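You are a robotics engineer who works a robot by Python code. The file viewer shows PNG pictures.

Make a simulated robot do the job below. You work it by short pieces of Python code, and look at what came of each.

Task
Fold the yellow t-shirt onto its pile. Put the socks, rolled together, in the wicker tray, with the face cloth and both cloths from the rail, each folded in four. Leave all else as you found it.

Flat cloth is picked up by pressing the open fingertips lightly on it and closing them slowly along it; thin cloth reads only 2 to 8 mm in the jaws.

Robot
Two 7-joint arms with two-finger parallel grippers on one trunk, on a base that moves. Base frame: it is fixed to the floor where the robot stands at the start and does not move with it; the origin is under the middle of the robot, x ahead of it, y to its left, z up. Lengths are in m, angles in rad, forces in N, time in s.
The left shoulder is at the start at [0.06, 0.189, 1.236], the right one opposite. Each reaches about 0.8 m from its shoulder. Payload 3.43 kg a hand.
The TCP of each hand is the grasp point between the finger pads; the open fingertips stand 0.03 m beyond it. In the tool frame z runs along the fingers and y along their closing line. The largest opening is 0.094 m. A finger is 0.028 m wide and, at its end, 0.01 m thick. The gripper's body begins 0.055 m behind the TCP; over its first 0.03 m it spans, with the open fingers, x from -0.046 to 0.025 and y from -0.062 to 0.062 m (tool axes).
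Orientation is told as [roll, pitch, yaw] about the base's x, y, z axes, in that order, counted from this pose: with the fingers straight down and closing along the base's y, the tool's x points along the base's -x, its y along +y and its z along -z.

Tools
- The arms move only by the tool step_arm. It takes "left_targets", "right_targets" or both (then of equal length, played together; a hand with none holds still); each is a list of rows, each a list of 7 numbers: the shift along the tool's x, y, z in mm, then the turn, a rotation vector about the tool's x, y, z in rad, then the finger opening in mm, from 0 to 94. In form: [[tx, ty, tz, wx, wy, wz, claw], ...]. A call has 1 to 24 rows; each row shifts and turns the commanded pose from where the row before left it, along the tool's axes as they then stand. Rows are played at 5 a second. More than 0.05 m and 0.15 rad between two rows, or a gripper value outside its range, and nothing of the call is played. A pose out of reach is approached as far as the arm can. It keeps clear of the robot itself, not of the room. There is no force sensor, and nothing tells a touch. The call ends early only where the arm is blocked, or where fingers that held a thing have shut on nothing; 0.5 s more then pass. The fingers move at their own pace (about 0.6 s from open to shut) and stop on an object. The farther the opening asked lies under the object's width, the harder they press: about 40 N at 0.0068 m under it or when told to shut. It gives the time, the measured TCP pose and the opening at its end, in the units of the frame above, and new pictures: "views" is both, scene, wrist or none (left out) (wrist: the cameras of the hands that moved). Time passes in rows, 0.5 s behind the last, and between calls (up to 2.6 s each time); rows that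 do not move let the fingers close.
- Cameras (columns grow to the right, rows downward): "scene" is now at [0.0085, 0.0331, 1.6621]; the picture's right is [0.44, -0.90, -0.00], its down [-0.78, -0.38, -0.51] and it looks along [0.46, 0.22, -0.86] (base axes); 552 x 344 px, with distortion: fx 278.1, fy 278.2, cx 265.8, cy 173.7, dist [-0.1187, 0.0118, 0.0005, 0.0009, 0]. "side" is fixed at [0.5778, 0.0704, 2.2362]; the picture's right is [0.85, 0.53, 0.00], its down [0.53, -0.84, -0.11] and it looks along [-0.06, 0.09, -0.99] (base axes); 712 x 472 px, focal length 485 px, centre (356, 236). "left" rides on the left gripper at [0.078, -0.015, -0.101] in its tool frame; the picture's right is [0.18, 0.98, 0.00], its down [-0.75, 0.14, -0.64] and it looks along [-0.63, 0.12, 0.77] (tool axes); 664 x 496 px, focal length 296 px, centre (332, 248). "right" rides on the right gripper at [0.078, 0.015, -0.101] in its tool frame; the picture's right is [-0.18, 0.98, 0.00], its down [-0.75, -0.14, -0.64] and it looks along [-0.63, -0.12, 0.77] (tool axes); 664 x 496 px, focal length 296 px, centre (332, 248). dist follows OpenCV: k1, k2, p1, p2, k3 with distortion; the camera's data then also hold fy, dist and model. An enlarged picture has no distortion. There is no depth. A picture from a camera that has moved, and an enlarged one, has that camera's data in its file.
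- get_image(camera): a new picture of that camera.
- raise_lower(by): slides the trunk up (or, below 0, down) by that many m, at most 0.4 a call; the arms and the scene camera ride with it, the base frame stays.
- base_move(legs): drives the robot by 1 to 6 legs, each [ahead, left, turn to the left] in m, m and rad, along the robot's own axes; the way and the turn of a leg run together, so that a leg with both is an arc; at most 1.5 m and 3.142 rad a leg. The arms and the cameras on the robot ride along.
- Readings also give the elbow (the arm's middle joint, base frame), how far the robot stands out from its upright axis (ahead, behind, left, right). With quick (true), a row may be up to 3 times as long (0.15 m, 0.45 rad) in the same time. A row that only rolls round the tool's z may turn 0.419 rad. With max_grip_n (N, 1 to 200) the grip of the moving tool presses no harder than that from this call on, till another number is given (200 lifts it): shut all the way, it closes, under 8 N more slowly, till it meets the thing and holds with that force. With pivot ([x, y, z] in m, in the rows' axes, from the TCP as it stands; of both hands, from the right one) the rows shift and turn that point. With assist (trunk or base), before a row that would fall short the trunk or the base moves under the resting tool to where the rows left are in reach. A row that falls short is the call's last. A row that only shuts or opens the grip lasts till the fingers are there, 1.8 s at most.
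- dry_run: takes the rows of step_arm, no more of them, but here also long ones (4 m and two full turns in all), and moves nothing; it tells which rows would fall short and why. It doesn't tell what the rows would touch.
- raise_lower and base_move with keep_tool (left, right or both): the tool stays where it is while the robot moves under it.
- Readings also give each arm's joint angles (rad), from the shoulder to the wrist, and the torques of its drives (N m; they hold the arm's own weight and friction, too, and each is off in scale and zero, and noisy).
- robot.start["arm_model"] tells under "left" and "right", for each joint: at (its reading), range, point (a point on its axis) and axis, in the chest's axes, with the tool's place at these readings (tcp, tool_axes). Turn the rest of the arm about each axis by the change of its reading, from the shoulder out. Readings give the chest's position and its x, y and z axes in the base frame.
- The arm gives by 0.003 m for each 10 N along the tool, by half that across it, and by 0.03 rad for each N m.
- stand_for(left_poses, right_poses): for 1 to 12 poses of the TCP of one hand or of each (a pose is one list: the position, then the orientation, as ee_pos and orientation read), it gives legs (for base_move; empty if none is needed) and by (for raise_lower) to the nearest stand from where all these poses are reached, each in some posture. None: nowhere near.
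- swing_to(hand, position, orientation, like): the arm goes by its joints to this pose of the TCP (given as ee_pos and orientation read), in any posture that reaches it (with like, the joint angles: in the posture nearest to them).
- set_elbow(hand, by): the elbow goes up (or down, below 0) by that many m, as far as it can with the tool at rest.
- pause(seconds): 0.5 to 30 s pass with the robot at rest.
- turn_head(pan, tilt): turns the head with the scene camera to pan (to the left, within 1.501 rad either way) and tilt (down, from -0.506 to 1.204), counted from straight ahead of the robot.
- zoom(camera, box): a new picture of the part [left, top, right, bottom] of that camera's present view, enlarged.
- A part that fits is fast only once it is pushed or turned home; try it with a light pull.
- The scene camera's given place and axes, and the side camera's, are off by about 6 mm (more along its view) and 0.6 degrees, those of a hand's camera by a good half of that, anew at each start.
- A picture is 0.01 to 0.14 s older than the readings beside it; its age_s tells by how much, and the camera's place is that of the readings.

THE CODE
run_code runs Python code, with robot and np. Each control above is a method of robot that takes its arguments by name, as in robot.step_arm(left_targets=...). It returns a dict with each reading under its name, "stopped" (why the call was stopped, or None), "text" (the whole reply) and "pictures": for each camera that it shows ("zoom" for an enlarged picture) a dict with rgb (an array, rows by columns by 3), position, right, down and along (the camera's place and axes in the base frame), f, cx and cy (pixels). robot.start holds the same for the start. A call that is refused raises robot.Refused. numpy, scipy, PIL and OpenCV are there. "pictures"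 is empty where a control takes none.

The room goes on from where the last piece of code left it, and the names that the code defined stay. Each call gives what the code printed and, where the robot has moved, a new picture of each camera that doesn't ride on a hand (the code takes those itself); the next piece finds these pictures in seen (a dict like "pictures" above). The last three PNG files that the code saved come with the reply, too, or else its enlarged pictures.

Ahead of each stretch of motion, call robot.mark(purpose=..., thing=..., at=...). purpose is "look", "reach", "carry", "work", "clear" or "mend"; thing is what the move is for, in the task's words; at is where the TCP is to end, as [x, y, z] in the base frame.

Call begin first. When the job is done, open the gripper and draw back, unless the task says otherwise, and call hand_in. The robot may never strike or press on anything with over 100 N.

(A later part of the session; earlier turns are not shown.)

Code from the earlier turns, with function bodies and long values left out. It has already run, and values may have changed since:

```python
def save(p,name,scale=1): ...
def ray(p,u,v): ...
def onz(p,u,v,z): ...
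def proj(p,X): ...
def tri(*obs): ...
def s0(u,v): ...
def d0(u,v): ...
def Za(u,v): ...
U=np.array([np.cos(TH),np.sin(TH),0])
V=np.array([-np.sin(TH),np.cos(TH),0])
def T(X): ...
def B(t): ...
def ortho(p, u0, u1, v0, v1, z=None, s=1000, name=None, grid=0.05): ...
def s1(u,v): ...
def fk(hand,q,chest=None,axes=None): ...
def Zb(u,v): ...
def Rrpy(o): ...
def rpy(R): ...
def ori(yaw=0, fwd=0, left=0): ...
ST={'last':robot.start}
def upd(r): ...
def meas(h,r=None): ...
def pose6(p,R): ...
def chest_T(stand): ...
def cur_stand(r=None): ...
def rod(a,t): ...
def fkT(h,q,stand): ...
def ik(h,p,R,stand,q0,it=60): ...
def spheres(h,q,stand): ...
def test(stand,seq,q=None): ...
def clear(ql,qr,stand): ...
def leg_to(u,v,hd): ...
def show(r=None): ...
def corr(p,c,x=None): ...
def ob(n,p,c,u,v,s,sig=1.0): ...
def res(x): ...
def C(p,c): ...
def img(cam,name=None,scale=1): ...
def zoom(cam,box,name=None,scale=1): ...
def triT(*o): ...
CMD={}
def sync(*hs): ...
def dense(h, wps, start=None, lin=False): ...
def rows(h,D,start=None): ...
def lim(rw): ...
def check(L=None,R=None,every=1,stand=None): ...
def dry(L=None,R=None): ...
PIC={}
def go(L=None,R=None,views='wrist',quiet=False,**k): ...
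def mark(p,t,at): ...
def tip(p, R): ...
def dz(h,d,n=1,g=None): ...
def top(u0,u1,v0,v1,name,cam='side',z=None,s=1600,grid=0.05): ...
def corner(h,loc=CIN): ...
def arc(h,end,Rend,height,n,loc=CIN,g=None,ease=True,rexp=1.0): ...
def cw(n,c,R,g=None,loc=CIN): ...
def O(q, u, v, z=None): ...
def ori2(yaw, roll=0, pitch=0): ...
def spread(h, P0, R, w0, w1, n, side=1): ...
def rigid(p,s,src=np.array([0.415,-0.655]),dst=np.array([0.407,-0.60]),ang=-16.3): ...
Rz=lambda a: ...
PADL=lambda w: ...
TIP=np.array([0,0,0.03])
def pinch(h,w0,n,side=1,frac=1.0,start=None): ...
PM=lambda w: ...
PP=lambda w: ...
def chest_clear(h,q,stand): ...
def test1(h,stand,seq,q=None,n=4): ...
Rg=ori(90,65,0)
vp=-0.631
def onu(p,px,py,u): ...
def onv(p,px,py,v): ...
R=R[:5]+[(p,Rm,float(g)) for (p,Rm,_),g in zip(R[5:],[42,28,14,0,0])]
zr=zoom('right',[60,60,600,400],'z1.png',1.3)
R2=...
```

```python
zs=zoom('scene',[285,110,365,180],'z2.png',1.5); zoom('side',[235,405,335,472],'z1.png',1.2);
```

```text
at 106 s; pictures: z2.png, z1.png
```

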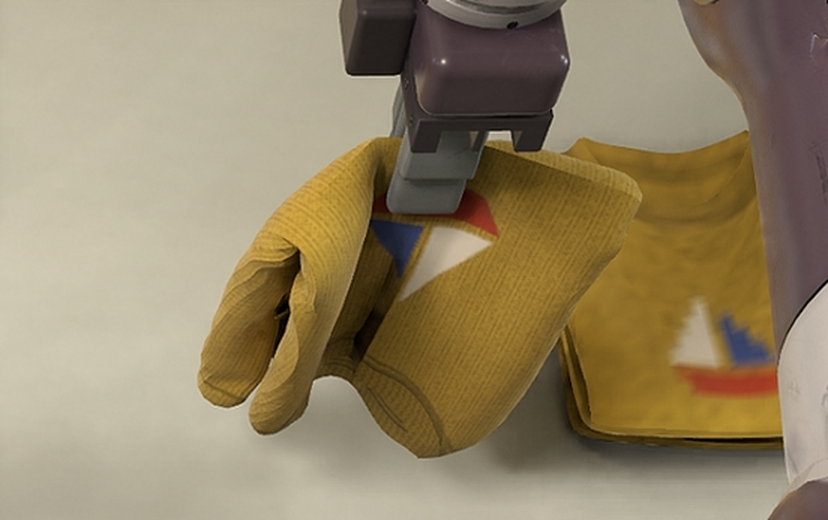

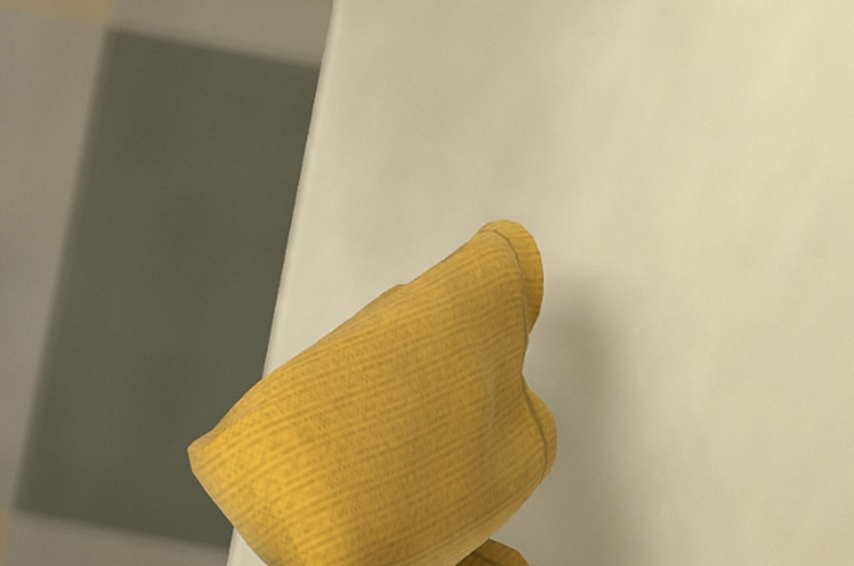

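```python
p0=CMD['right'][0].copy(); R0_=CMD['right'][1]
n=22; ang=np.concatenate([[0.5],np.ones(20),[0.5]]); ang=np.cumsum(ang)/ang.sum()
R=[(p0+np.array([-0.01,0,0.014])*min(1,2*s),ori(90-180*s,4,0),0) for s in ang]
dry(None,R); r=go(None,R)
lg=leg_to(-0.01,-0.648,0); print(lg)
r=upd(robot.base_move(legs=[lg])); show(); sync()
save(img('right'),'r.png',1.2); zs=zoom('scene',[255,85,405,225],'z2.png',1.5)
```

```text
right 22 (1.6, 0.15); every row is in reach
model: err 0.0001 {'arms': (0.239, 8), 'rail': (0.26, 21), 'wall': (0.35, 0), 'frame': (0.282, 0)} [ 0.12  0.42  0.6   1.92  0.01  0.2  -0.15] [-0.01  0.6   0.38  1.29 -0.    0.8   1.58]
right at [ 0.4392 -0.6316  1.0744] err mm [ 1.3 -0.6  0.5] rot [-0.006  0.004  0.003] grip 0.0068 q [-0.012, 0.602, 0.382, 1.281, -0.007, 0.808, 1.581] tau [-0.63, -14.48, -9.65, -4.4, -0.01, -0.01, 0.13]
t 111.3 chest z 1.2363
[0.09772726846400645, -0.20287107899175677, -0.00042463185098018386]
t 113.4 stopped None stand [-0.0079 -0.6492 -0.0016  1.2364]
left [ 0.3551 -0.4239  0.9703] z [-0.003  0.    -1.   ] y [0.02 1.   0.  ] grip 0.0428 q [0.124, 0.419, 0.604, 1.922, 0.007, 0.199, -0.147] tau [0.43, -11.25, -6.72, -1.52, -0.06, -0.06, 0.07]
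right [ 0.5362 -0.8358  1.0734] z [ 0.067 -0.002 -0.998] y [ 0.998 -0.004  0.067] grip 0.0068 q [-0.01, 0.602, 0.382, 1.283, -0.003, 0.806, 1.583] tau [-0.56, -14.51, -9.33, -4.14, 0.1, -0.13, 0.06]
at 114 s; pictures: scene, side, r.png, z2.png
```

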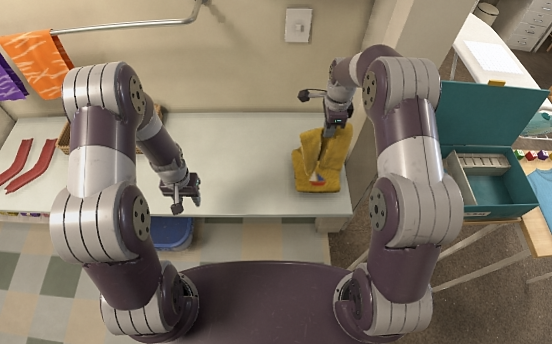

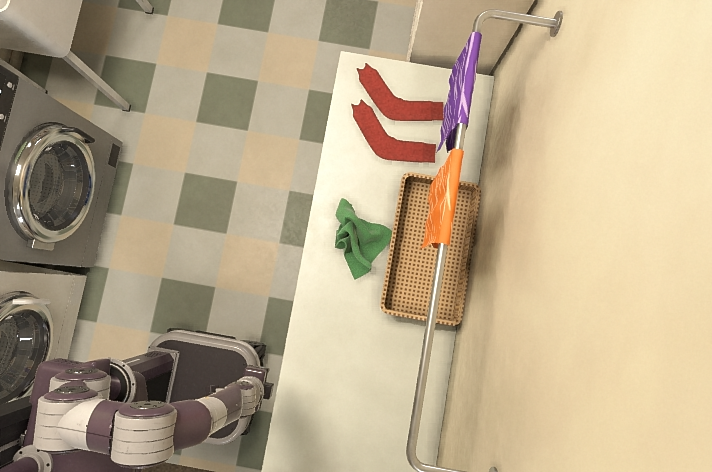

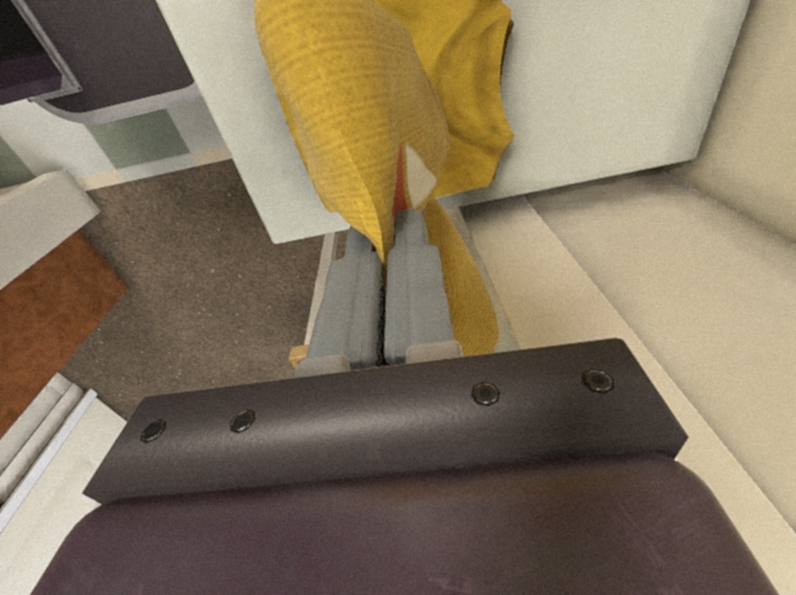

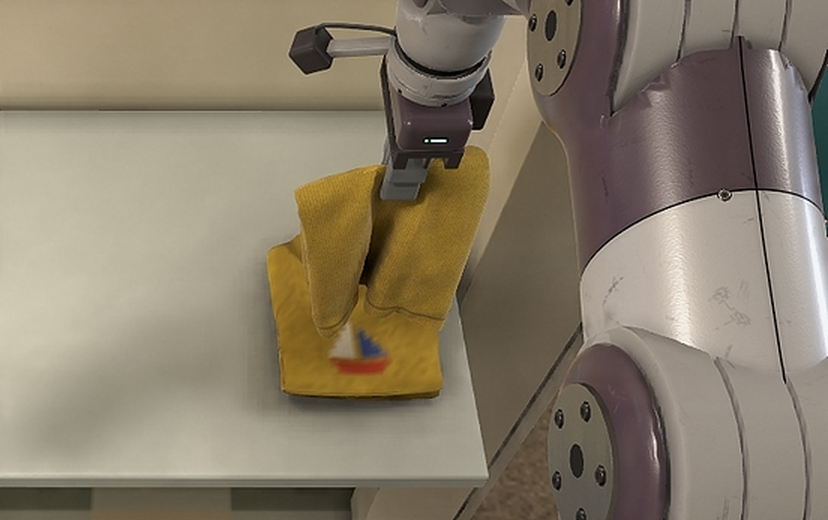

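```python
zs=zoom('scene',[285,110,375,200],'z2.png',2); zr=zoom('right',[150,0,500,300],'z1.png',1.3)
```

```text
at 116 s; pictures: z2.png, z1.png
```

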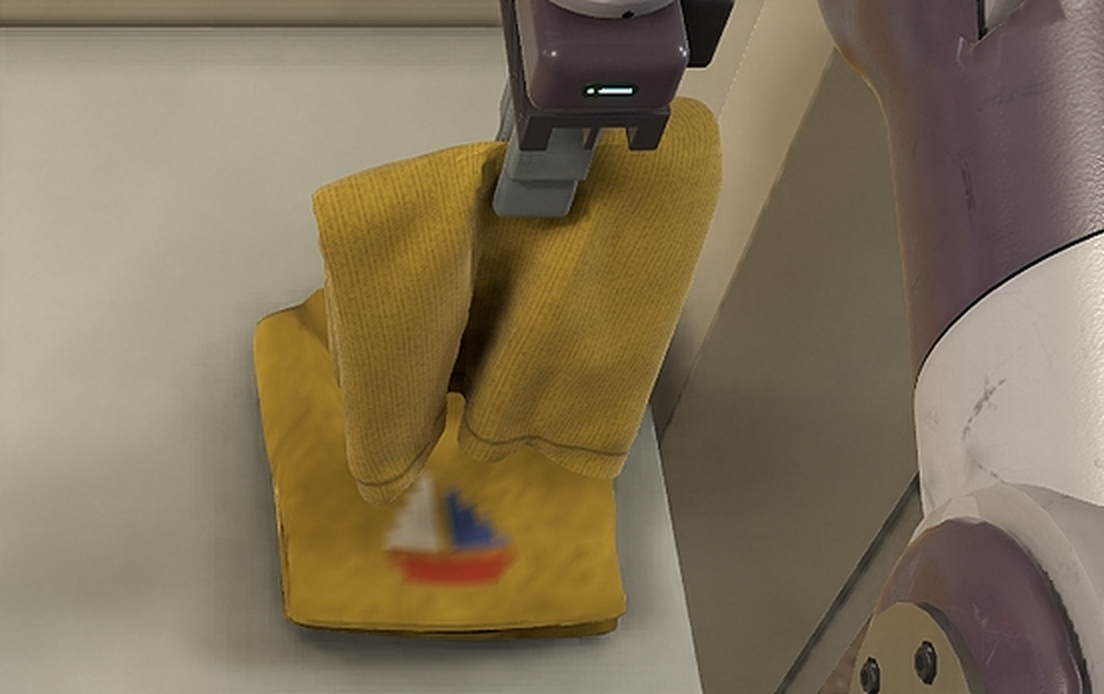

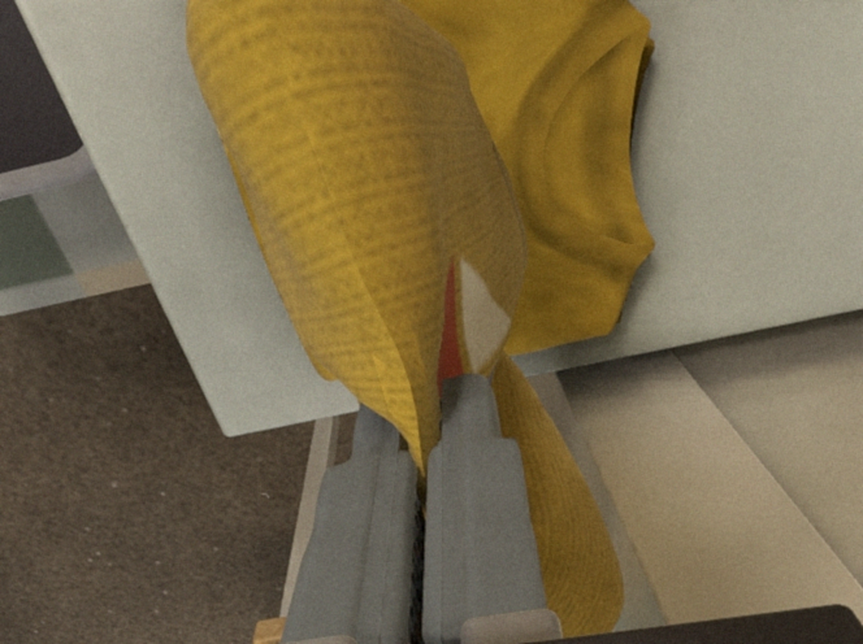

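```python
vq=-0.836
R=dense('right',[cw(4,[0.622,vq,1.035],ori(-90,16,0),0,TIP),cw(3,[0.642,vq,0.995],ori(-90,23,0),0,TIP),cw(3,[0.612,vq,0.962],ori(-90,34,0),0,TIP),cw(3,[0.565,vq,0.925],ori(-90,47,0),0,TIP),cw(3,[0.520,vq,0.885],ori(-90,58,0),0,TIP),cw(2,[0.500,vq,0.865],ori(-90,63,0),0,TIP)])
dry(None,R)
```

```text
right 18 (25.9, 0.076); every row is in reach
model: err 0.0002 {'arms': (0.238, 14), 'rail': (0.288, 2), 'wall': (0.192, 5), 'frame': (0.071, 1)} [ 0.12  0.42  0.6   1.92  0.01  0.2  -0.15] [-0.01  0.84  1.16  1.29  0.01 -1.25  1.57]
at 116 s; pictures: scene, side
```

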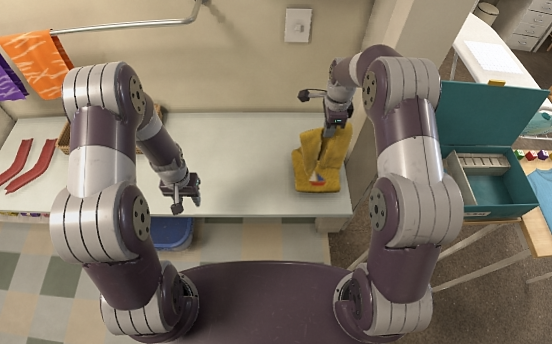

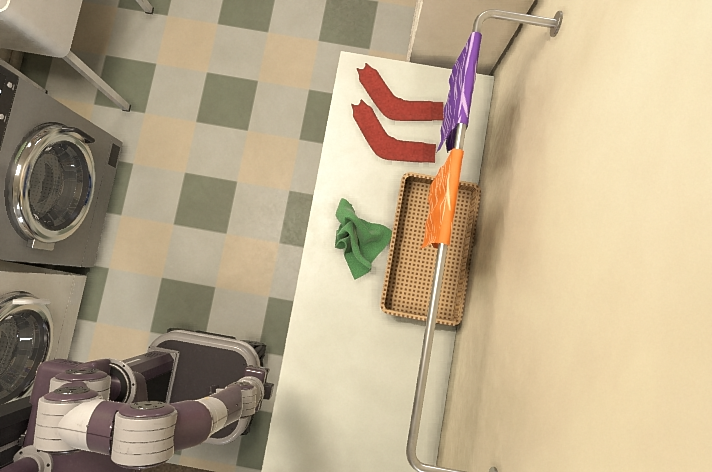

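```python
Rall=R
r=go(None,R[:7])
zs=zoom('scene',[280,95,380,200],'z2.png',2); save(PIC['right'],'r.png',1.2)
```

```text
right at [ 0.6291 -0.8346  1.023 ] err mm [-1.2  1.4  0.4] rot [ 0.     0.001 -0.001] grip 0.0068 q [-0.009, 0.806, 0.407, 1.096, -0.005, 0.431, 1.581] tau [-0.17, -16.33, -10.0, -4.51, 0.0, -0.58, 0.05]
t 117.7 chest z 1.2364
at 118 s; pictures: scene, side, z2.png, r.png
```

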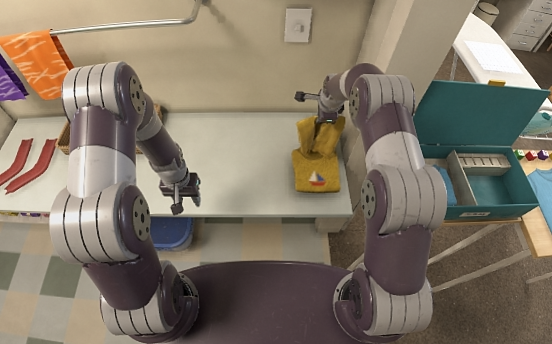

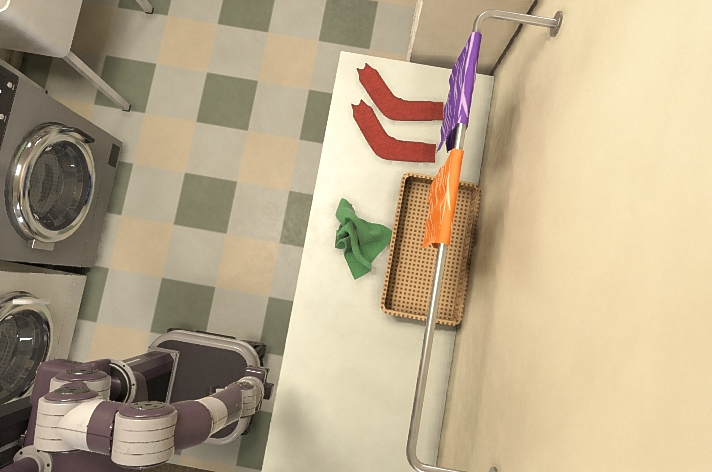

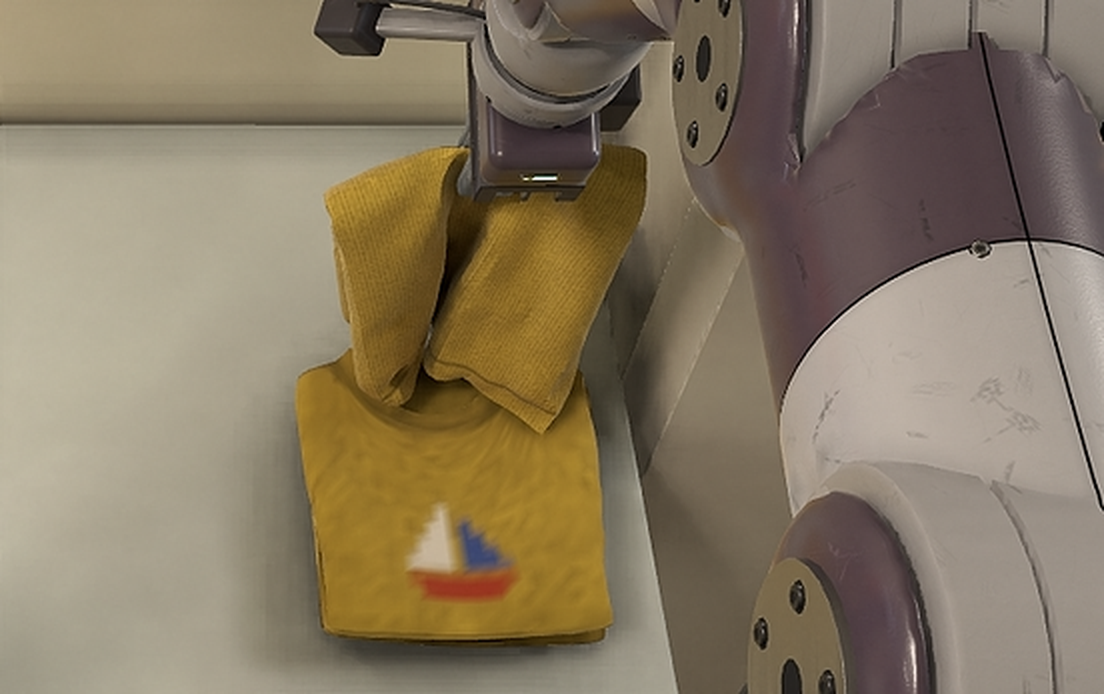

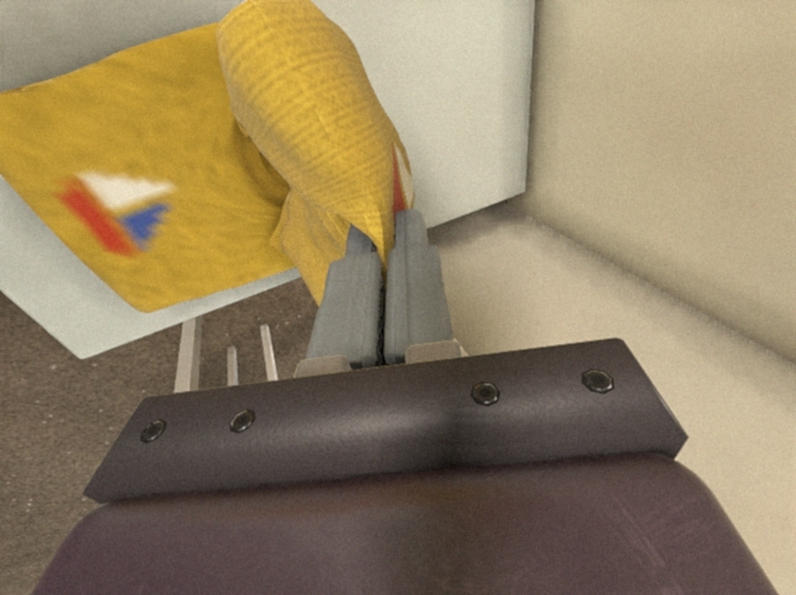

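```python
R=dense('right',[cw(3,[0.665,-0.842,1.035],ori(-90,28,0),0,TIP),cw(3,[0.712,-0.848,1.035],ori(-90,36,0),0,TIP),cw(2,[0.714,-0.848,1.005],ori(-90,38,0),0,TIP),cw(4,[0.640,-0.846,0.975],ori(-90,43,0),0,TIP)])
dry(None,R); r=go(None,R)
zs=zoom('scene',[280,95,380,200],'z2.png',2); save(PIC['right'],'r.png',1.2)
```

```text
right 12 (30.3, 0.047); every row is in reach
model: err 0.0002 {'arms': (0.249, 0), 'rail': (0.291, 2), 'wall': (0.143, 7), 'frame': (0.059, 5)} [ 0.12  0.42  0.6   1.92  0.01  0.2  -0.15] [0.02 0.44 1.34 0.59 0.41 0.03 1.15]
right at [ 0.6191 -0.8448  0.997 ] err mm [-0.5  1.2  0.1] rot [-0.    -0.002 -0.001] grip 0.0067 q [0.014, 0.586, 0.859, 1.112, -0.072, -0.169, 1.627] tau [-0.83, -14.53, -9.37, -3.93, 0.03, -0.96, 0.02]
t 121.3 chest z 1.2364
at 121 s; pictures: scene, side, z2.png, r.png
```

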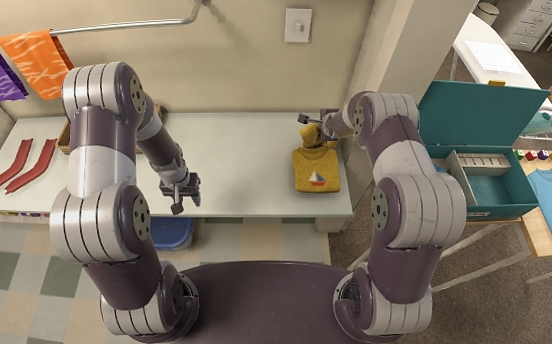

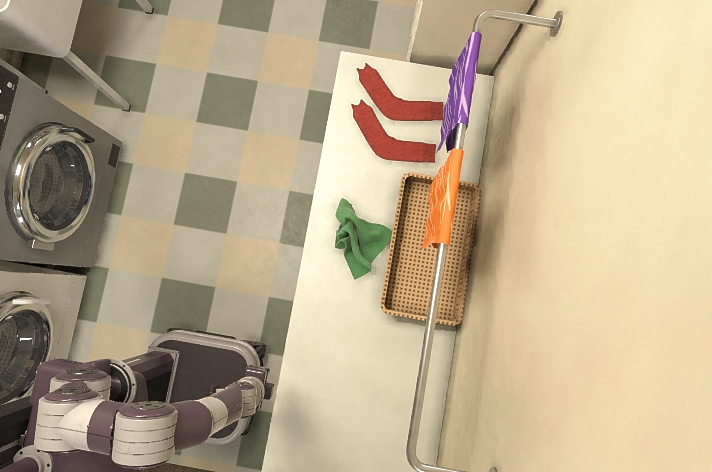

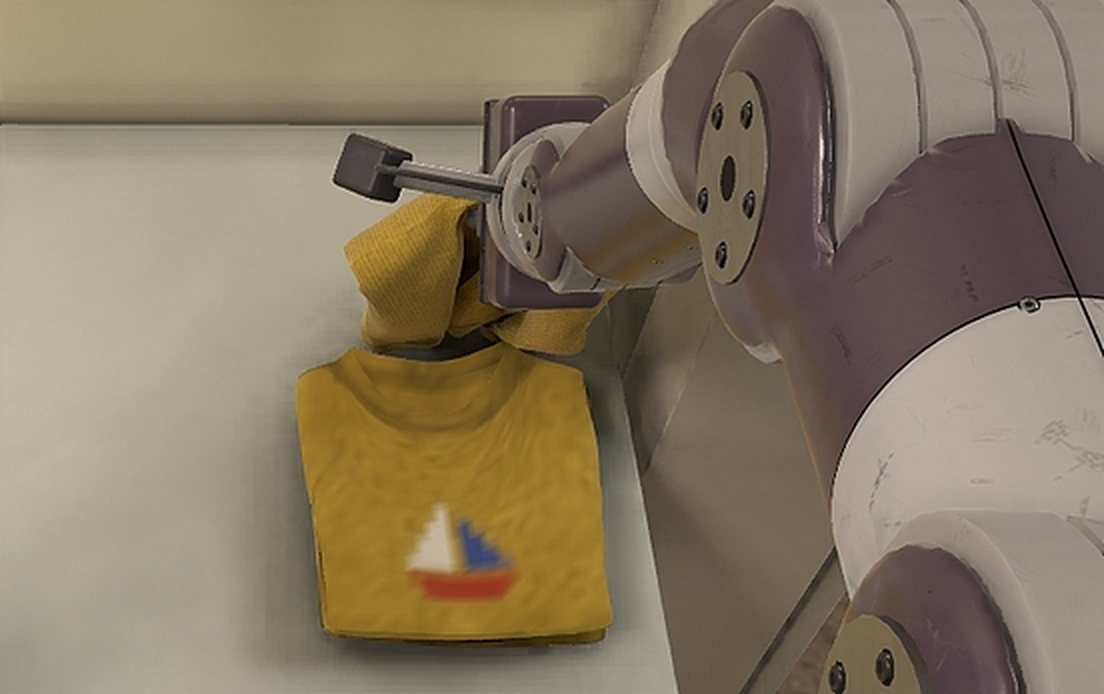

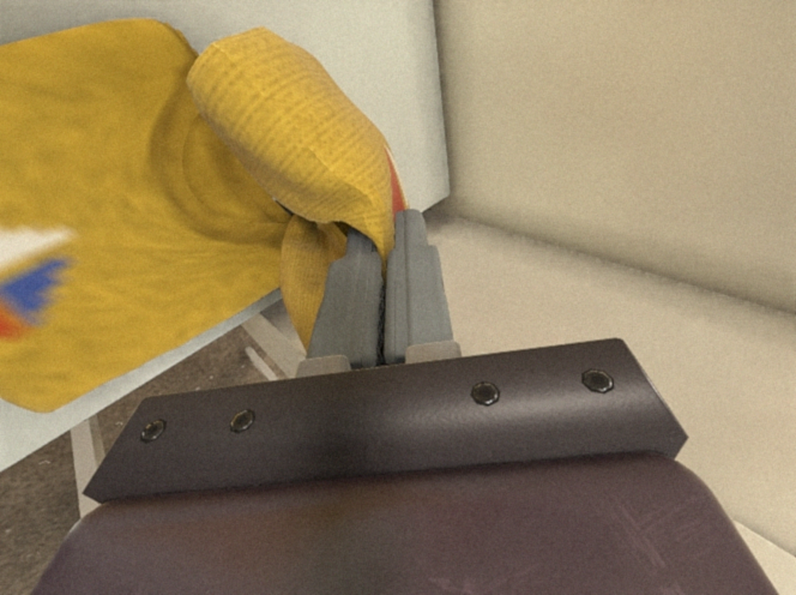

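```python
R=dense('right',[cw(3,[0.585,-0.843,0.94],ori(-90,49,0),0,TIP),cw(4,[0.520,-0.839,0.898],ori(-90,57,0),0,TIP)])
dry(None,R); r=go(None,R)
zs=zoom('scene',[280,110,380,215],'z2.png',2); save(PIC['right'],'r.png',1.2)
```

```text
right 7 (23.5, 0.035); every row is in reach
model: err 0.0 {'arms': (0.24, 6), 'rail': (0.322, 0), 'wall': (0.238, 0), 'frame': (0.071, 0)} [ 0.12  0.42  0.6   1.92  0.01  0.2  -0.15] [ 0.01  0.57  1.28  1.26 -0.01 -0.96  1.57]
right at [ 0.4937 -0.8372  0.9146] err mm [-1.1  1.8  0.3] rot [ 0.004  0.004 -0.002] grip 0.0067 q [-0.002, 0.56, 1.272, 1.276, -0.002, -0.96, 1.576] tau [-0.31, -10.84, -6.45, -1.72, -0.03, -1.07, 0.05]
t 125.8 chest z 1.2365
at 126 s; pictures: scene, side, z2.png, r.png
```

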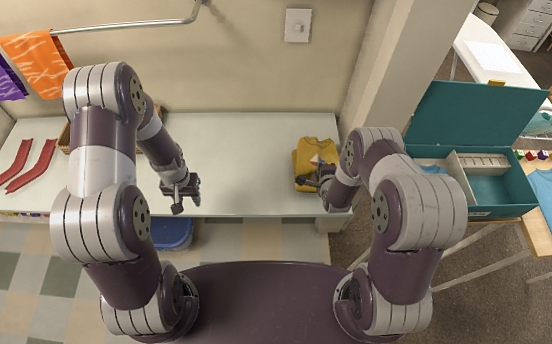

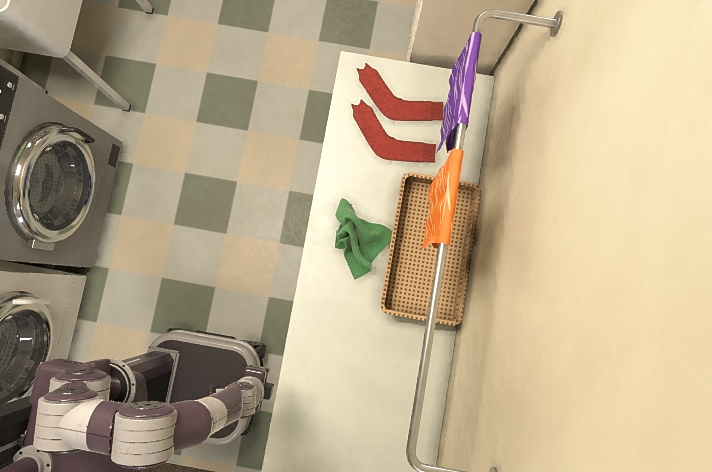

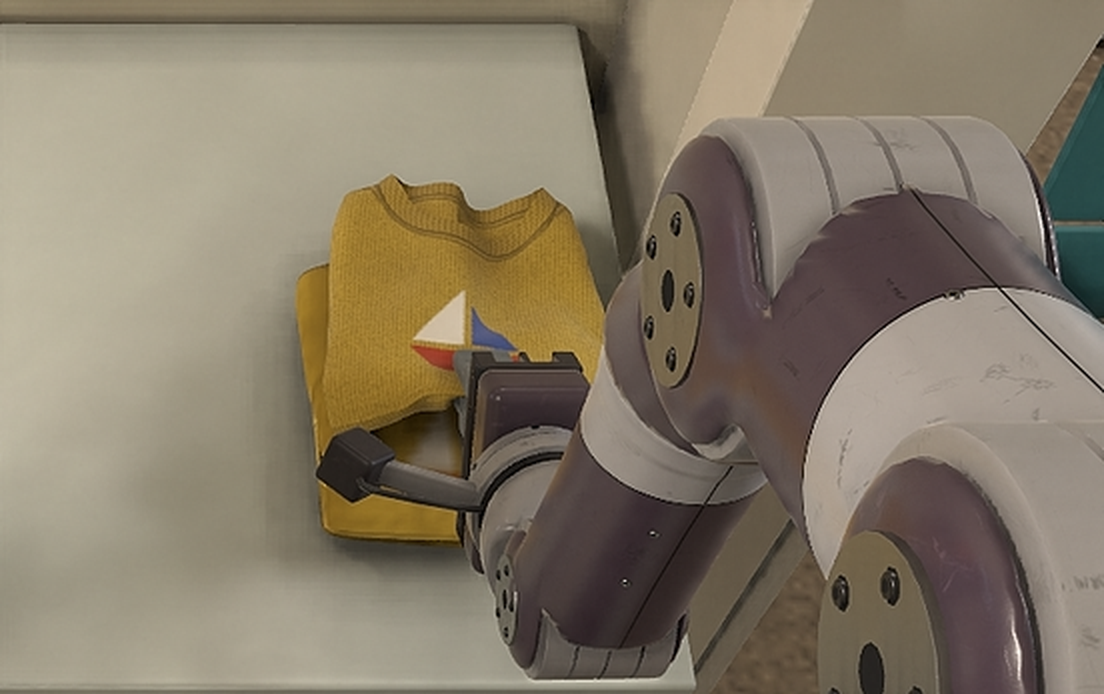

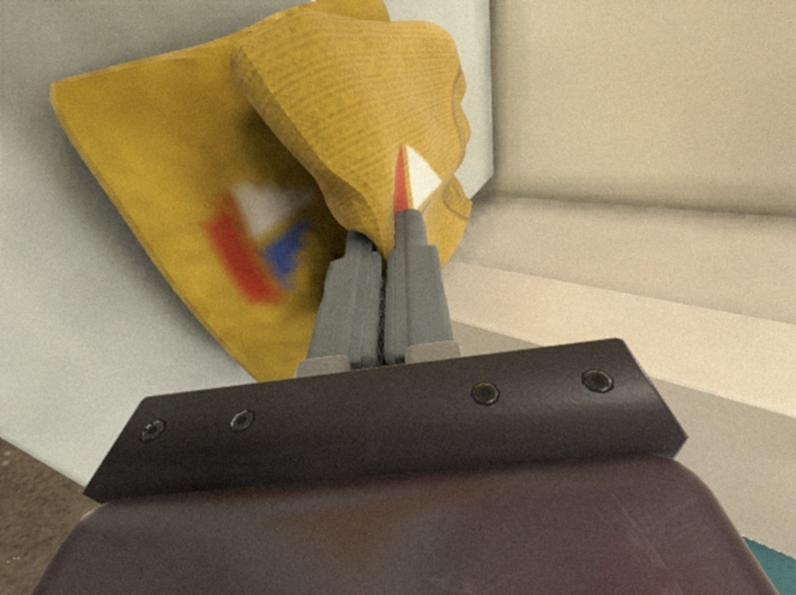

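```python
R=dense('right',[cw(3,[0.492,-0.835,0.872],ori(-90,65,0),0,TIP),cw(3,[0.482,-0.834,0.846],ori(-90,72,0),0,TIP)])
dry(None,R); r=go(None,R)
zs=zoom('scene',[280,110,380,215],'z2.png',2); save(PIC['right'],'r.png',1.2); top(0.40,0.72,-0.98,-0.68,'o1.png',cam='scene',z=0.85,s=2000);
```

```text
right 6 (16.0, 0.047); every row is in reach
model: err 0.0 {'arms': (0.239, 0), 'rail': (0.323, 0), 'wall': (0.353, 0), 'frame': (0.15, 0)} [ 0.12  0.42  0.6   1.92  0.01  0.2  -0.15] [-0.02  0.97  1.38  0.96  0.01 -1.42  1.57]
right at [ 0.4522 -0.8324  0.8579] err mm [-1.2  1.6  2.6] rot [-0.    -0.015 -0.004] grip 0.0066 q [-0.026, 0.963, 1.388, 0.96, 0.026, -1.442, 1.576] tau [-0.91, -8.06, -1.73, 0.52, -0.02, 0.54, 0.14]
t 127.6 chest z 1.2364
at 128 s; pictures: scene, side, z2.png, r.png, o1.png
```

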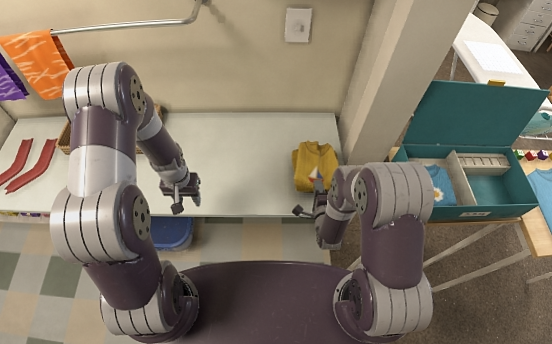

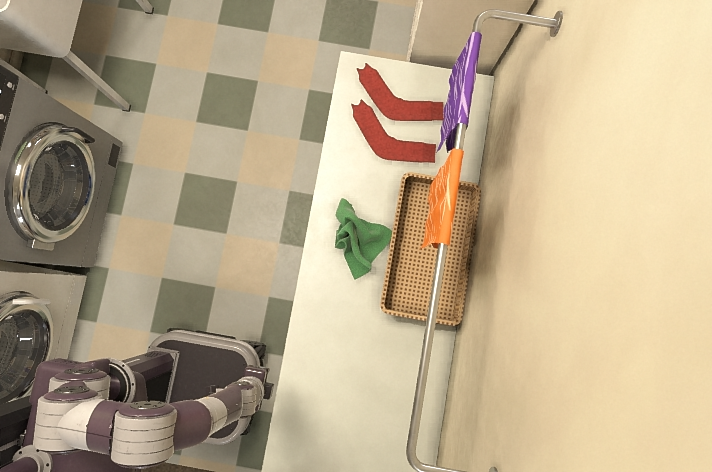

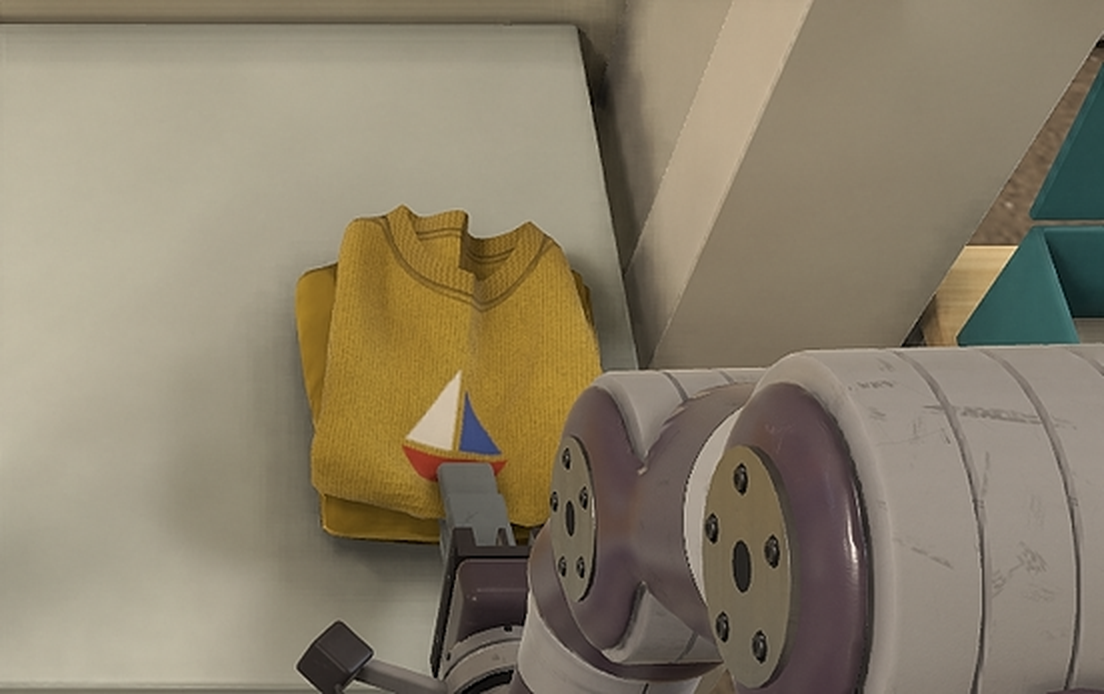

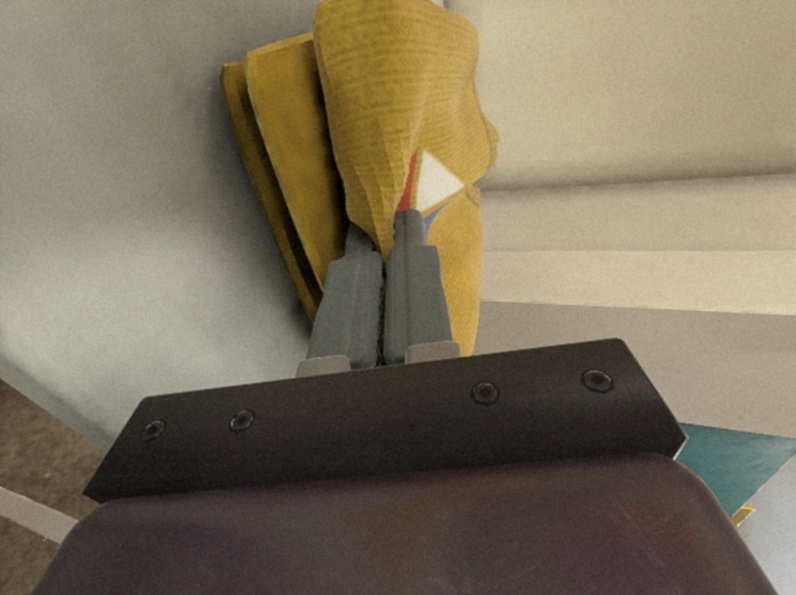

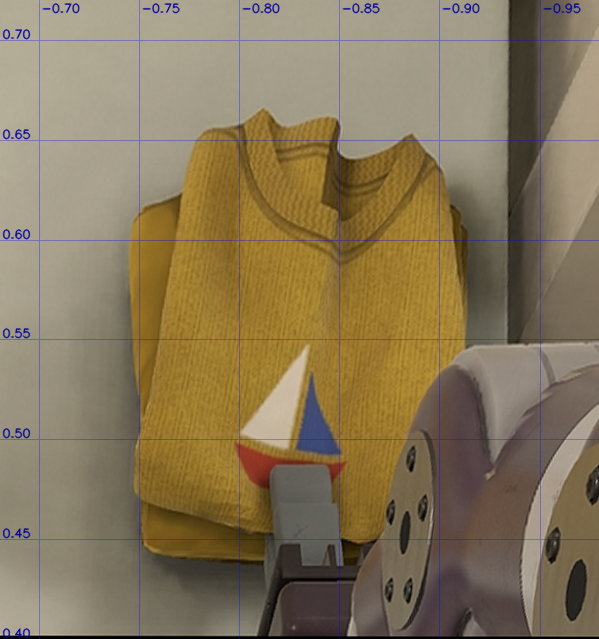

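```python
zr=zoom('right',[170,0,470,230],'z1.png',1.5)
print('ridge',triT((PIC['right'],497/1.2,135/1.2),(zs,465/2,212/2)))
print('left front corner',triT((PIC['right'],316/1.2,12/1.2),(zs,314/2,485/2)))
print('sail tip',triT((PIC['right'],464/1.2,186/1.2),(zs,460/2,369/2)))
print('pile FL',triT((PIC['right'],247/1.2,52/1.2),(zs,324/2,528/2)))
save(img('left'),'l.png',1)
```

```text
ridge (array([ 0.6376, -0.8424,  0.8774]), [0.0004, 0.0004])
left front corner (array([ 0.479, -0.752,  0.842]), [0.0022, 0.0022])
sail tip (array([ 0.5331, -0.8312,  0.8714]), [0.0018, 0.0018])
pile FL (array([ 0.4599, -0.7571,  0.8284]), [0.0019, 0.0019])
at 128 s; pictures: z1.png, l.png
```

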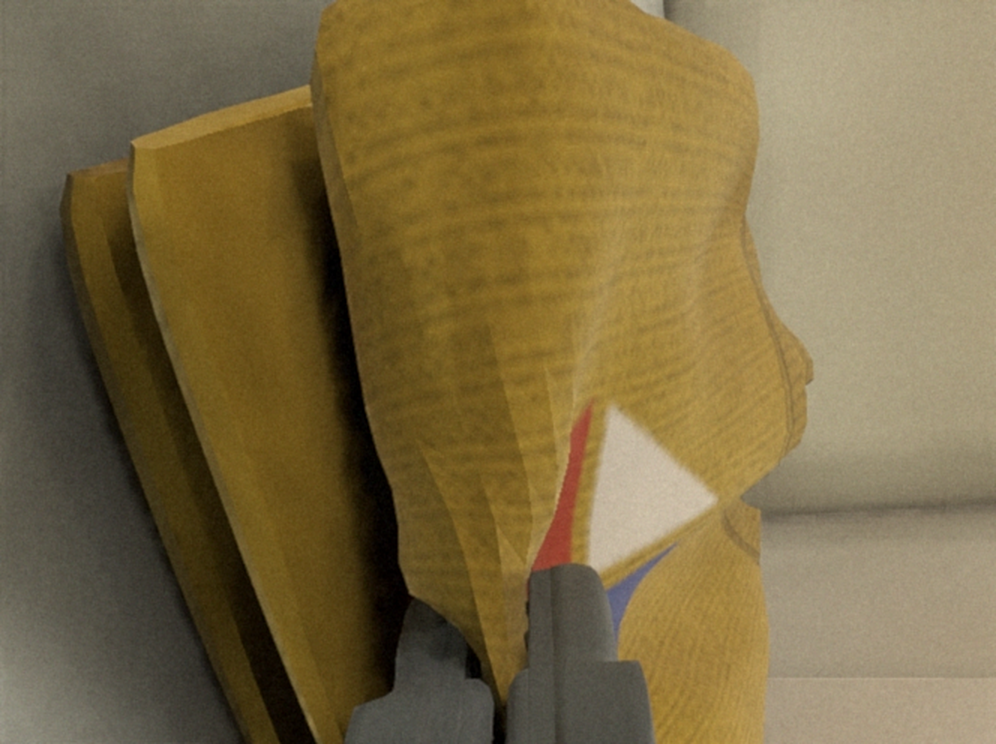

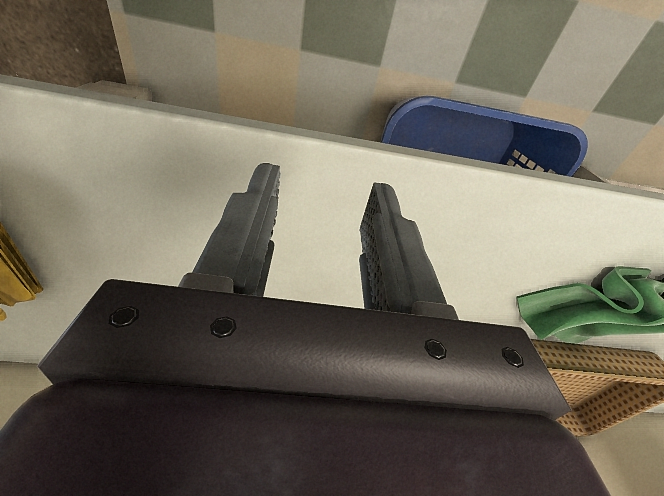

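```python
mark('clear','yellow t-shirt',[0.41,-0.834,0.87])
Rg=ori(-90,72,0); t=np.array([0.481,-0.834,0.8475])
R=dense('right',[cw(3,t,Rg,30,PM(30)),cw(4,t+[-0.045,0,0.001],Rg,30,PM(30))])
print(Rg[:,1]); dry(None,R); r=go(None,R)
zs=zoom('scene',[280,110,380,215],'z2.png',2); save(PIC['right'],'r.png',1.2)
```

```text
[0.309  0.     0.9511]
right 7 (17.4, 0.0); every row is in reach
model: err 0.0002 {'arms': (0.251, 2), 'rail': (0.323, 0), 'wall': (0.377, 2), 'frame': (0.171, 1)} [ 0.12  0.42  0.6   1.92  0.01  0.2  -0.15] [-0.02  0.86  1.49  1.07  0.01 -1.53  1.57]
right at [ 0.4115 -0.8322  0.8722] err mm [-0.6  1.8  0.2] rot [-0.004  0.002  0.005] grip 0.0304 q [-0.026, 0.888, 1.431, 1.129, 0.019, -1.564, 1.573] tau [-0.48, -8.97, -3.08, -0.28, -0.02, -1.17, 0.04]
t 129.5 chest z 1.2378
at 129 s; pictures: scene, side, z2.png, r.png
```

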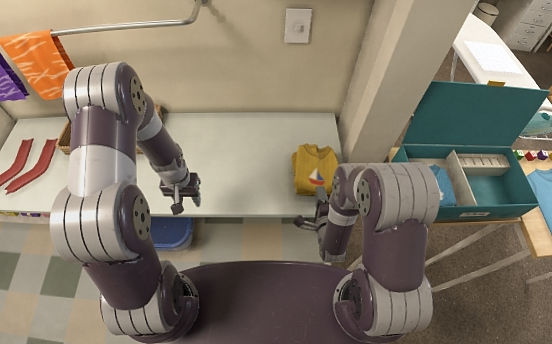

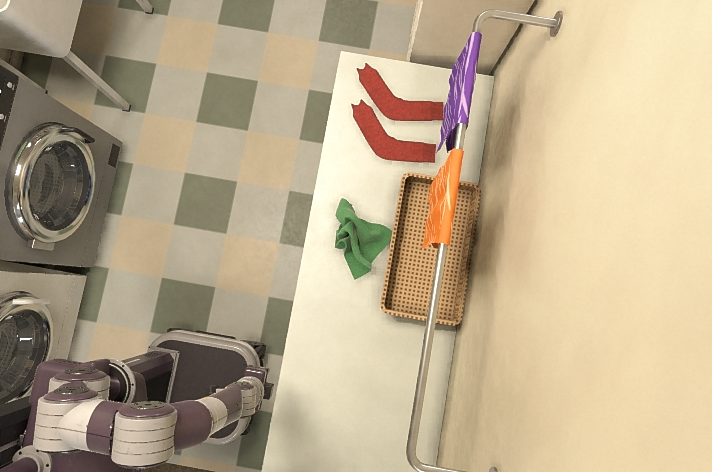

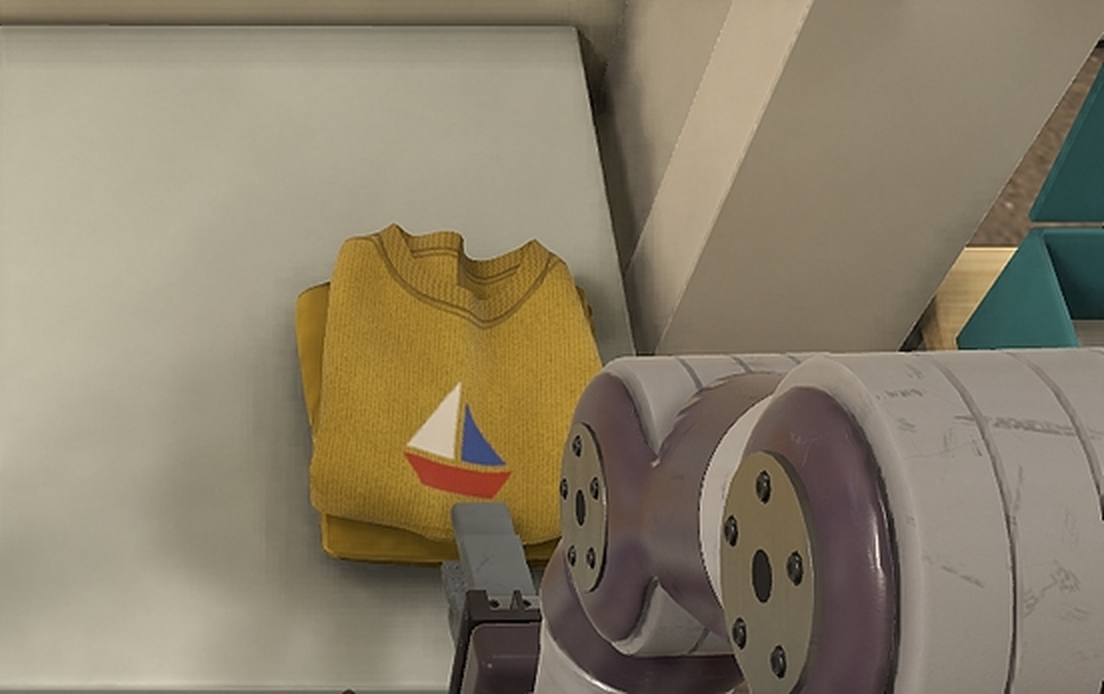

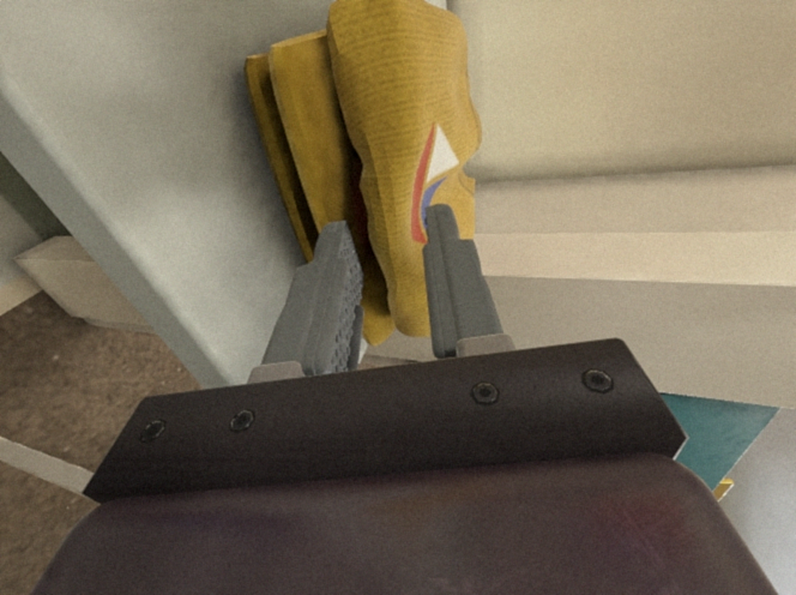

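```python
mark('work','yellow t-shirt',[0.585,-0.825,0.875])
Rp=ori(0,14,0)
R=dense('right',[cw(4,[0.45,-0.834,0.905],ori(-72,58,0),36,TIP),cw(6,[0.53,-0.834,0.925],ori(-30,32,0),48,TIP),cw(5,[0.585,-0.832,0.897],Rp,54,TIP)])
dry(None,R); r=go(None,R)
zs=zoom('scene',[280,110,380,215],'z2.png',1.5); save(PIC['right'],'r.png',1.4)
```

```text
right 15 (18.8, 0.143); right hand would fall short: row 14, 15 (row 14: joint 5, 7 at its end (1 is at the shoulder); short by 0.008 m and 0.052 rad; another posture of the arm reaches the last pose; with assist the robot looks for a place from which the rows are in reach)
model: err 0.0471 {'arms': (0.237, 3), 'rail': (0.322, 0), 'wall': (0.273, 14), 'frame': (0.075, 13)} [ 0.12  0.42  0.6   1.92  0.01  0.2  -0.15] [-0.02  1.21 -0.14  1.6  -2.83 -0.2   2.97]
right at [ 0.5574 -0.8323  0.9379] err mm [-20.4  -0.3  11.8] rot [ 0.068 -0.097 -0.142] grip 0.0514 q [-0.003, 1.145, -0.182, 1.751, -2.859, -0.084, 3.014] tau [-0.52, -14.88, -7.73, -3.13, -0.03, 0.46, 0.03]
t 134.6 chest z 1.2365
at 135 s; pictures: scene, side, z2.png, r.png
```

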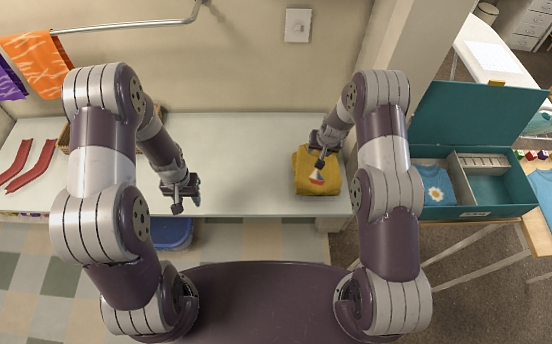

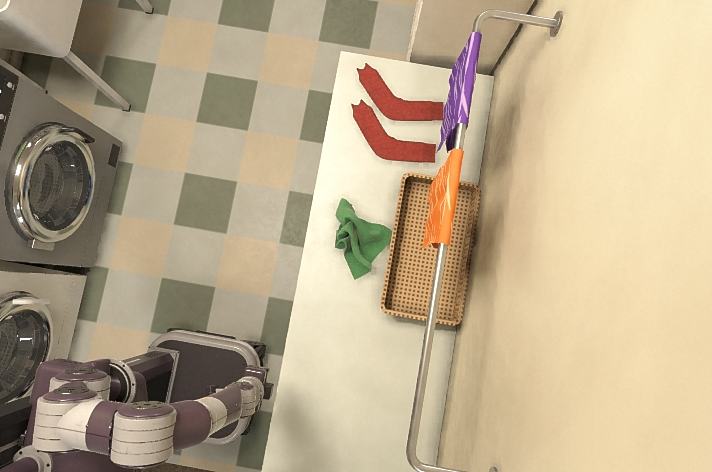

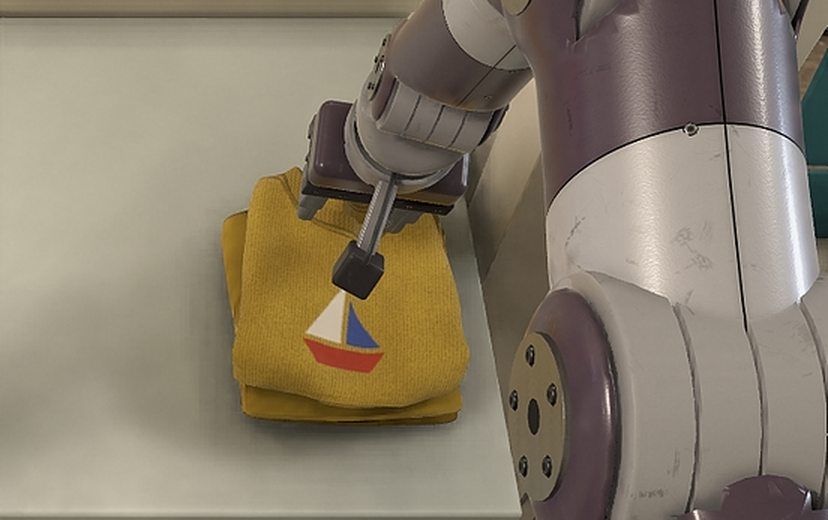

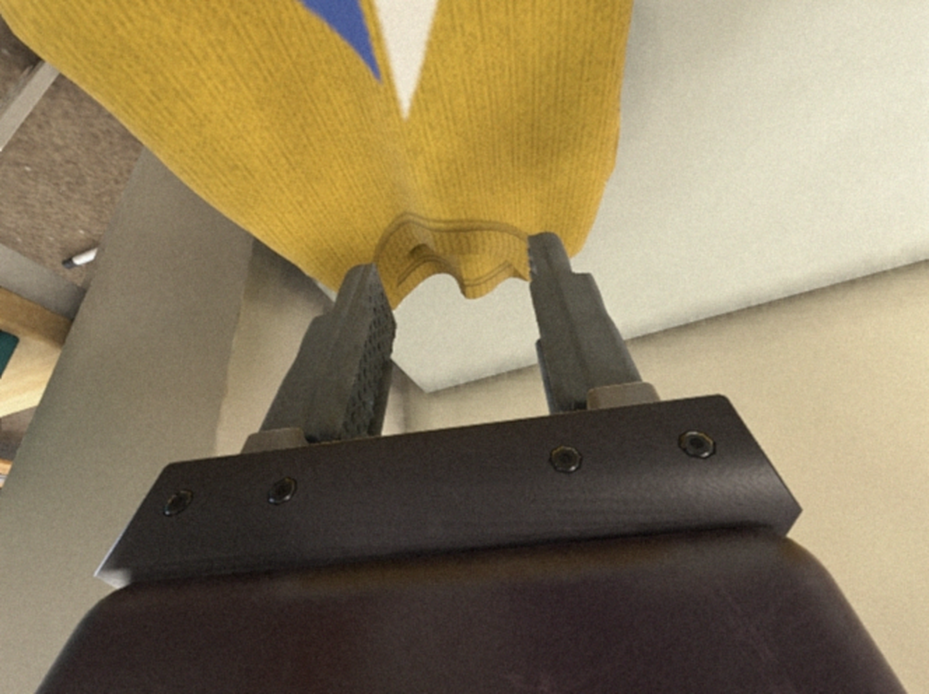

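```python
sync()
def dry(L=None,R=None):
    kw={}
    for h,D in (('left',L),('right',R)):
        if D: kw[h+'_targets']=rows(h,D[:24]); print(h,len(D),lim(rows(h,D)),end='; ')
    try: t=robot.dry_run(**kw)['text']
    except robot.Refused as e: t='refused '+str(e)
    print(t); check(L,R); return t.startswith('every row is in reach')
def run(L=None,R=None,**k):
    if dry(L,R): return go(L,R,**k)
    print('NOT PLAYED')
def swing_check(h,p,R,q0guess,stand=None):
    st=stand or cur_stand(); q1,e=ik(h,np.array(p,float),R,st,q0guess); q0=np.array(ST['last'][h+'_joint angles']); o='left' if h=='right' else 'right'
    print('target q',q1.round(2),round(e,4))
    for t in np.linspace(0,1,7):
        q=q0+(q1-q0)*t; P,A,Rt=fkT(h,q,st); qq={h:q,o:np.array(ST['last'][o+'_joint angles'])}
        print(P[-1].round(3),Rt[:,2].round(2),clear(qq['left'],qq['right'],st),round(chest_clear(h,q,st),3))
    return q1
pt=tip([0.583,-0.830,0.905],Rp)
q1=swing_check('right',pt,Rp,[0,1.0,0.2,1.3,0,0.3,0])
```

```text
target q [-0.02  1.03  0.21  1.31 -0.01  0.35  0.03] 0.0
[ 0.557 -0.831  0.941] [ 0.34  0.02 -0.94] {'arms': 0.254, 'rail': 0.323, 'wall': 0.285, 'frame': 0.079} 0.204
[ 0.584 -0.833  0.948] [ 0.43  0.01 -0.9 ] {'arms': 0.255, 'rail': 0.323, 'wall': 0.257, 'frame': 0.064} 0.202
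[ 0.601 -0.845  0.954] [ 0.48 -0.05 -0.87] {'arms': 0.255, 'rail': 0.323, 'wall': 0.239, 'frame': 0.05} 0.201
[ 0.606 -0.859  0.954] [ 0.47 -0.13 -0.87] {'arms': 0.256, 'rail': 0.323, 'wall': 0.235, 'frame': 0.041} 0.199
[ 0.598 -0.865  0.948] [ 0.4  -0.16 -0.9 ] {'arms': 0.256, 'rail': 0.323, 'wall': 0.243, 'frame': 0.039} 0.197
[ 0.585 -0.856  0.94 ] [ 0.31 -0.12 -0.94] {'arms': 0.257, 'rail': 0.323, 'wall': 0.257, 'frame': 0.047} 0.195
[ 0.576 -0.83   0.934] [ 0.24 -0.   -0.97] {'arms': 0.257, 'rail': 0.323, 'wall': 0.264, 'frame': 0.062} 0.192
at 135 s; pictures: none, as the robot has not moved
```

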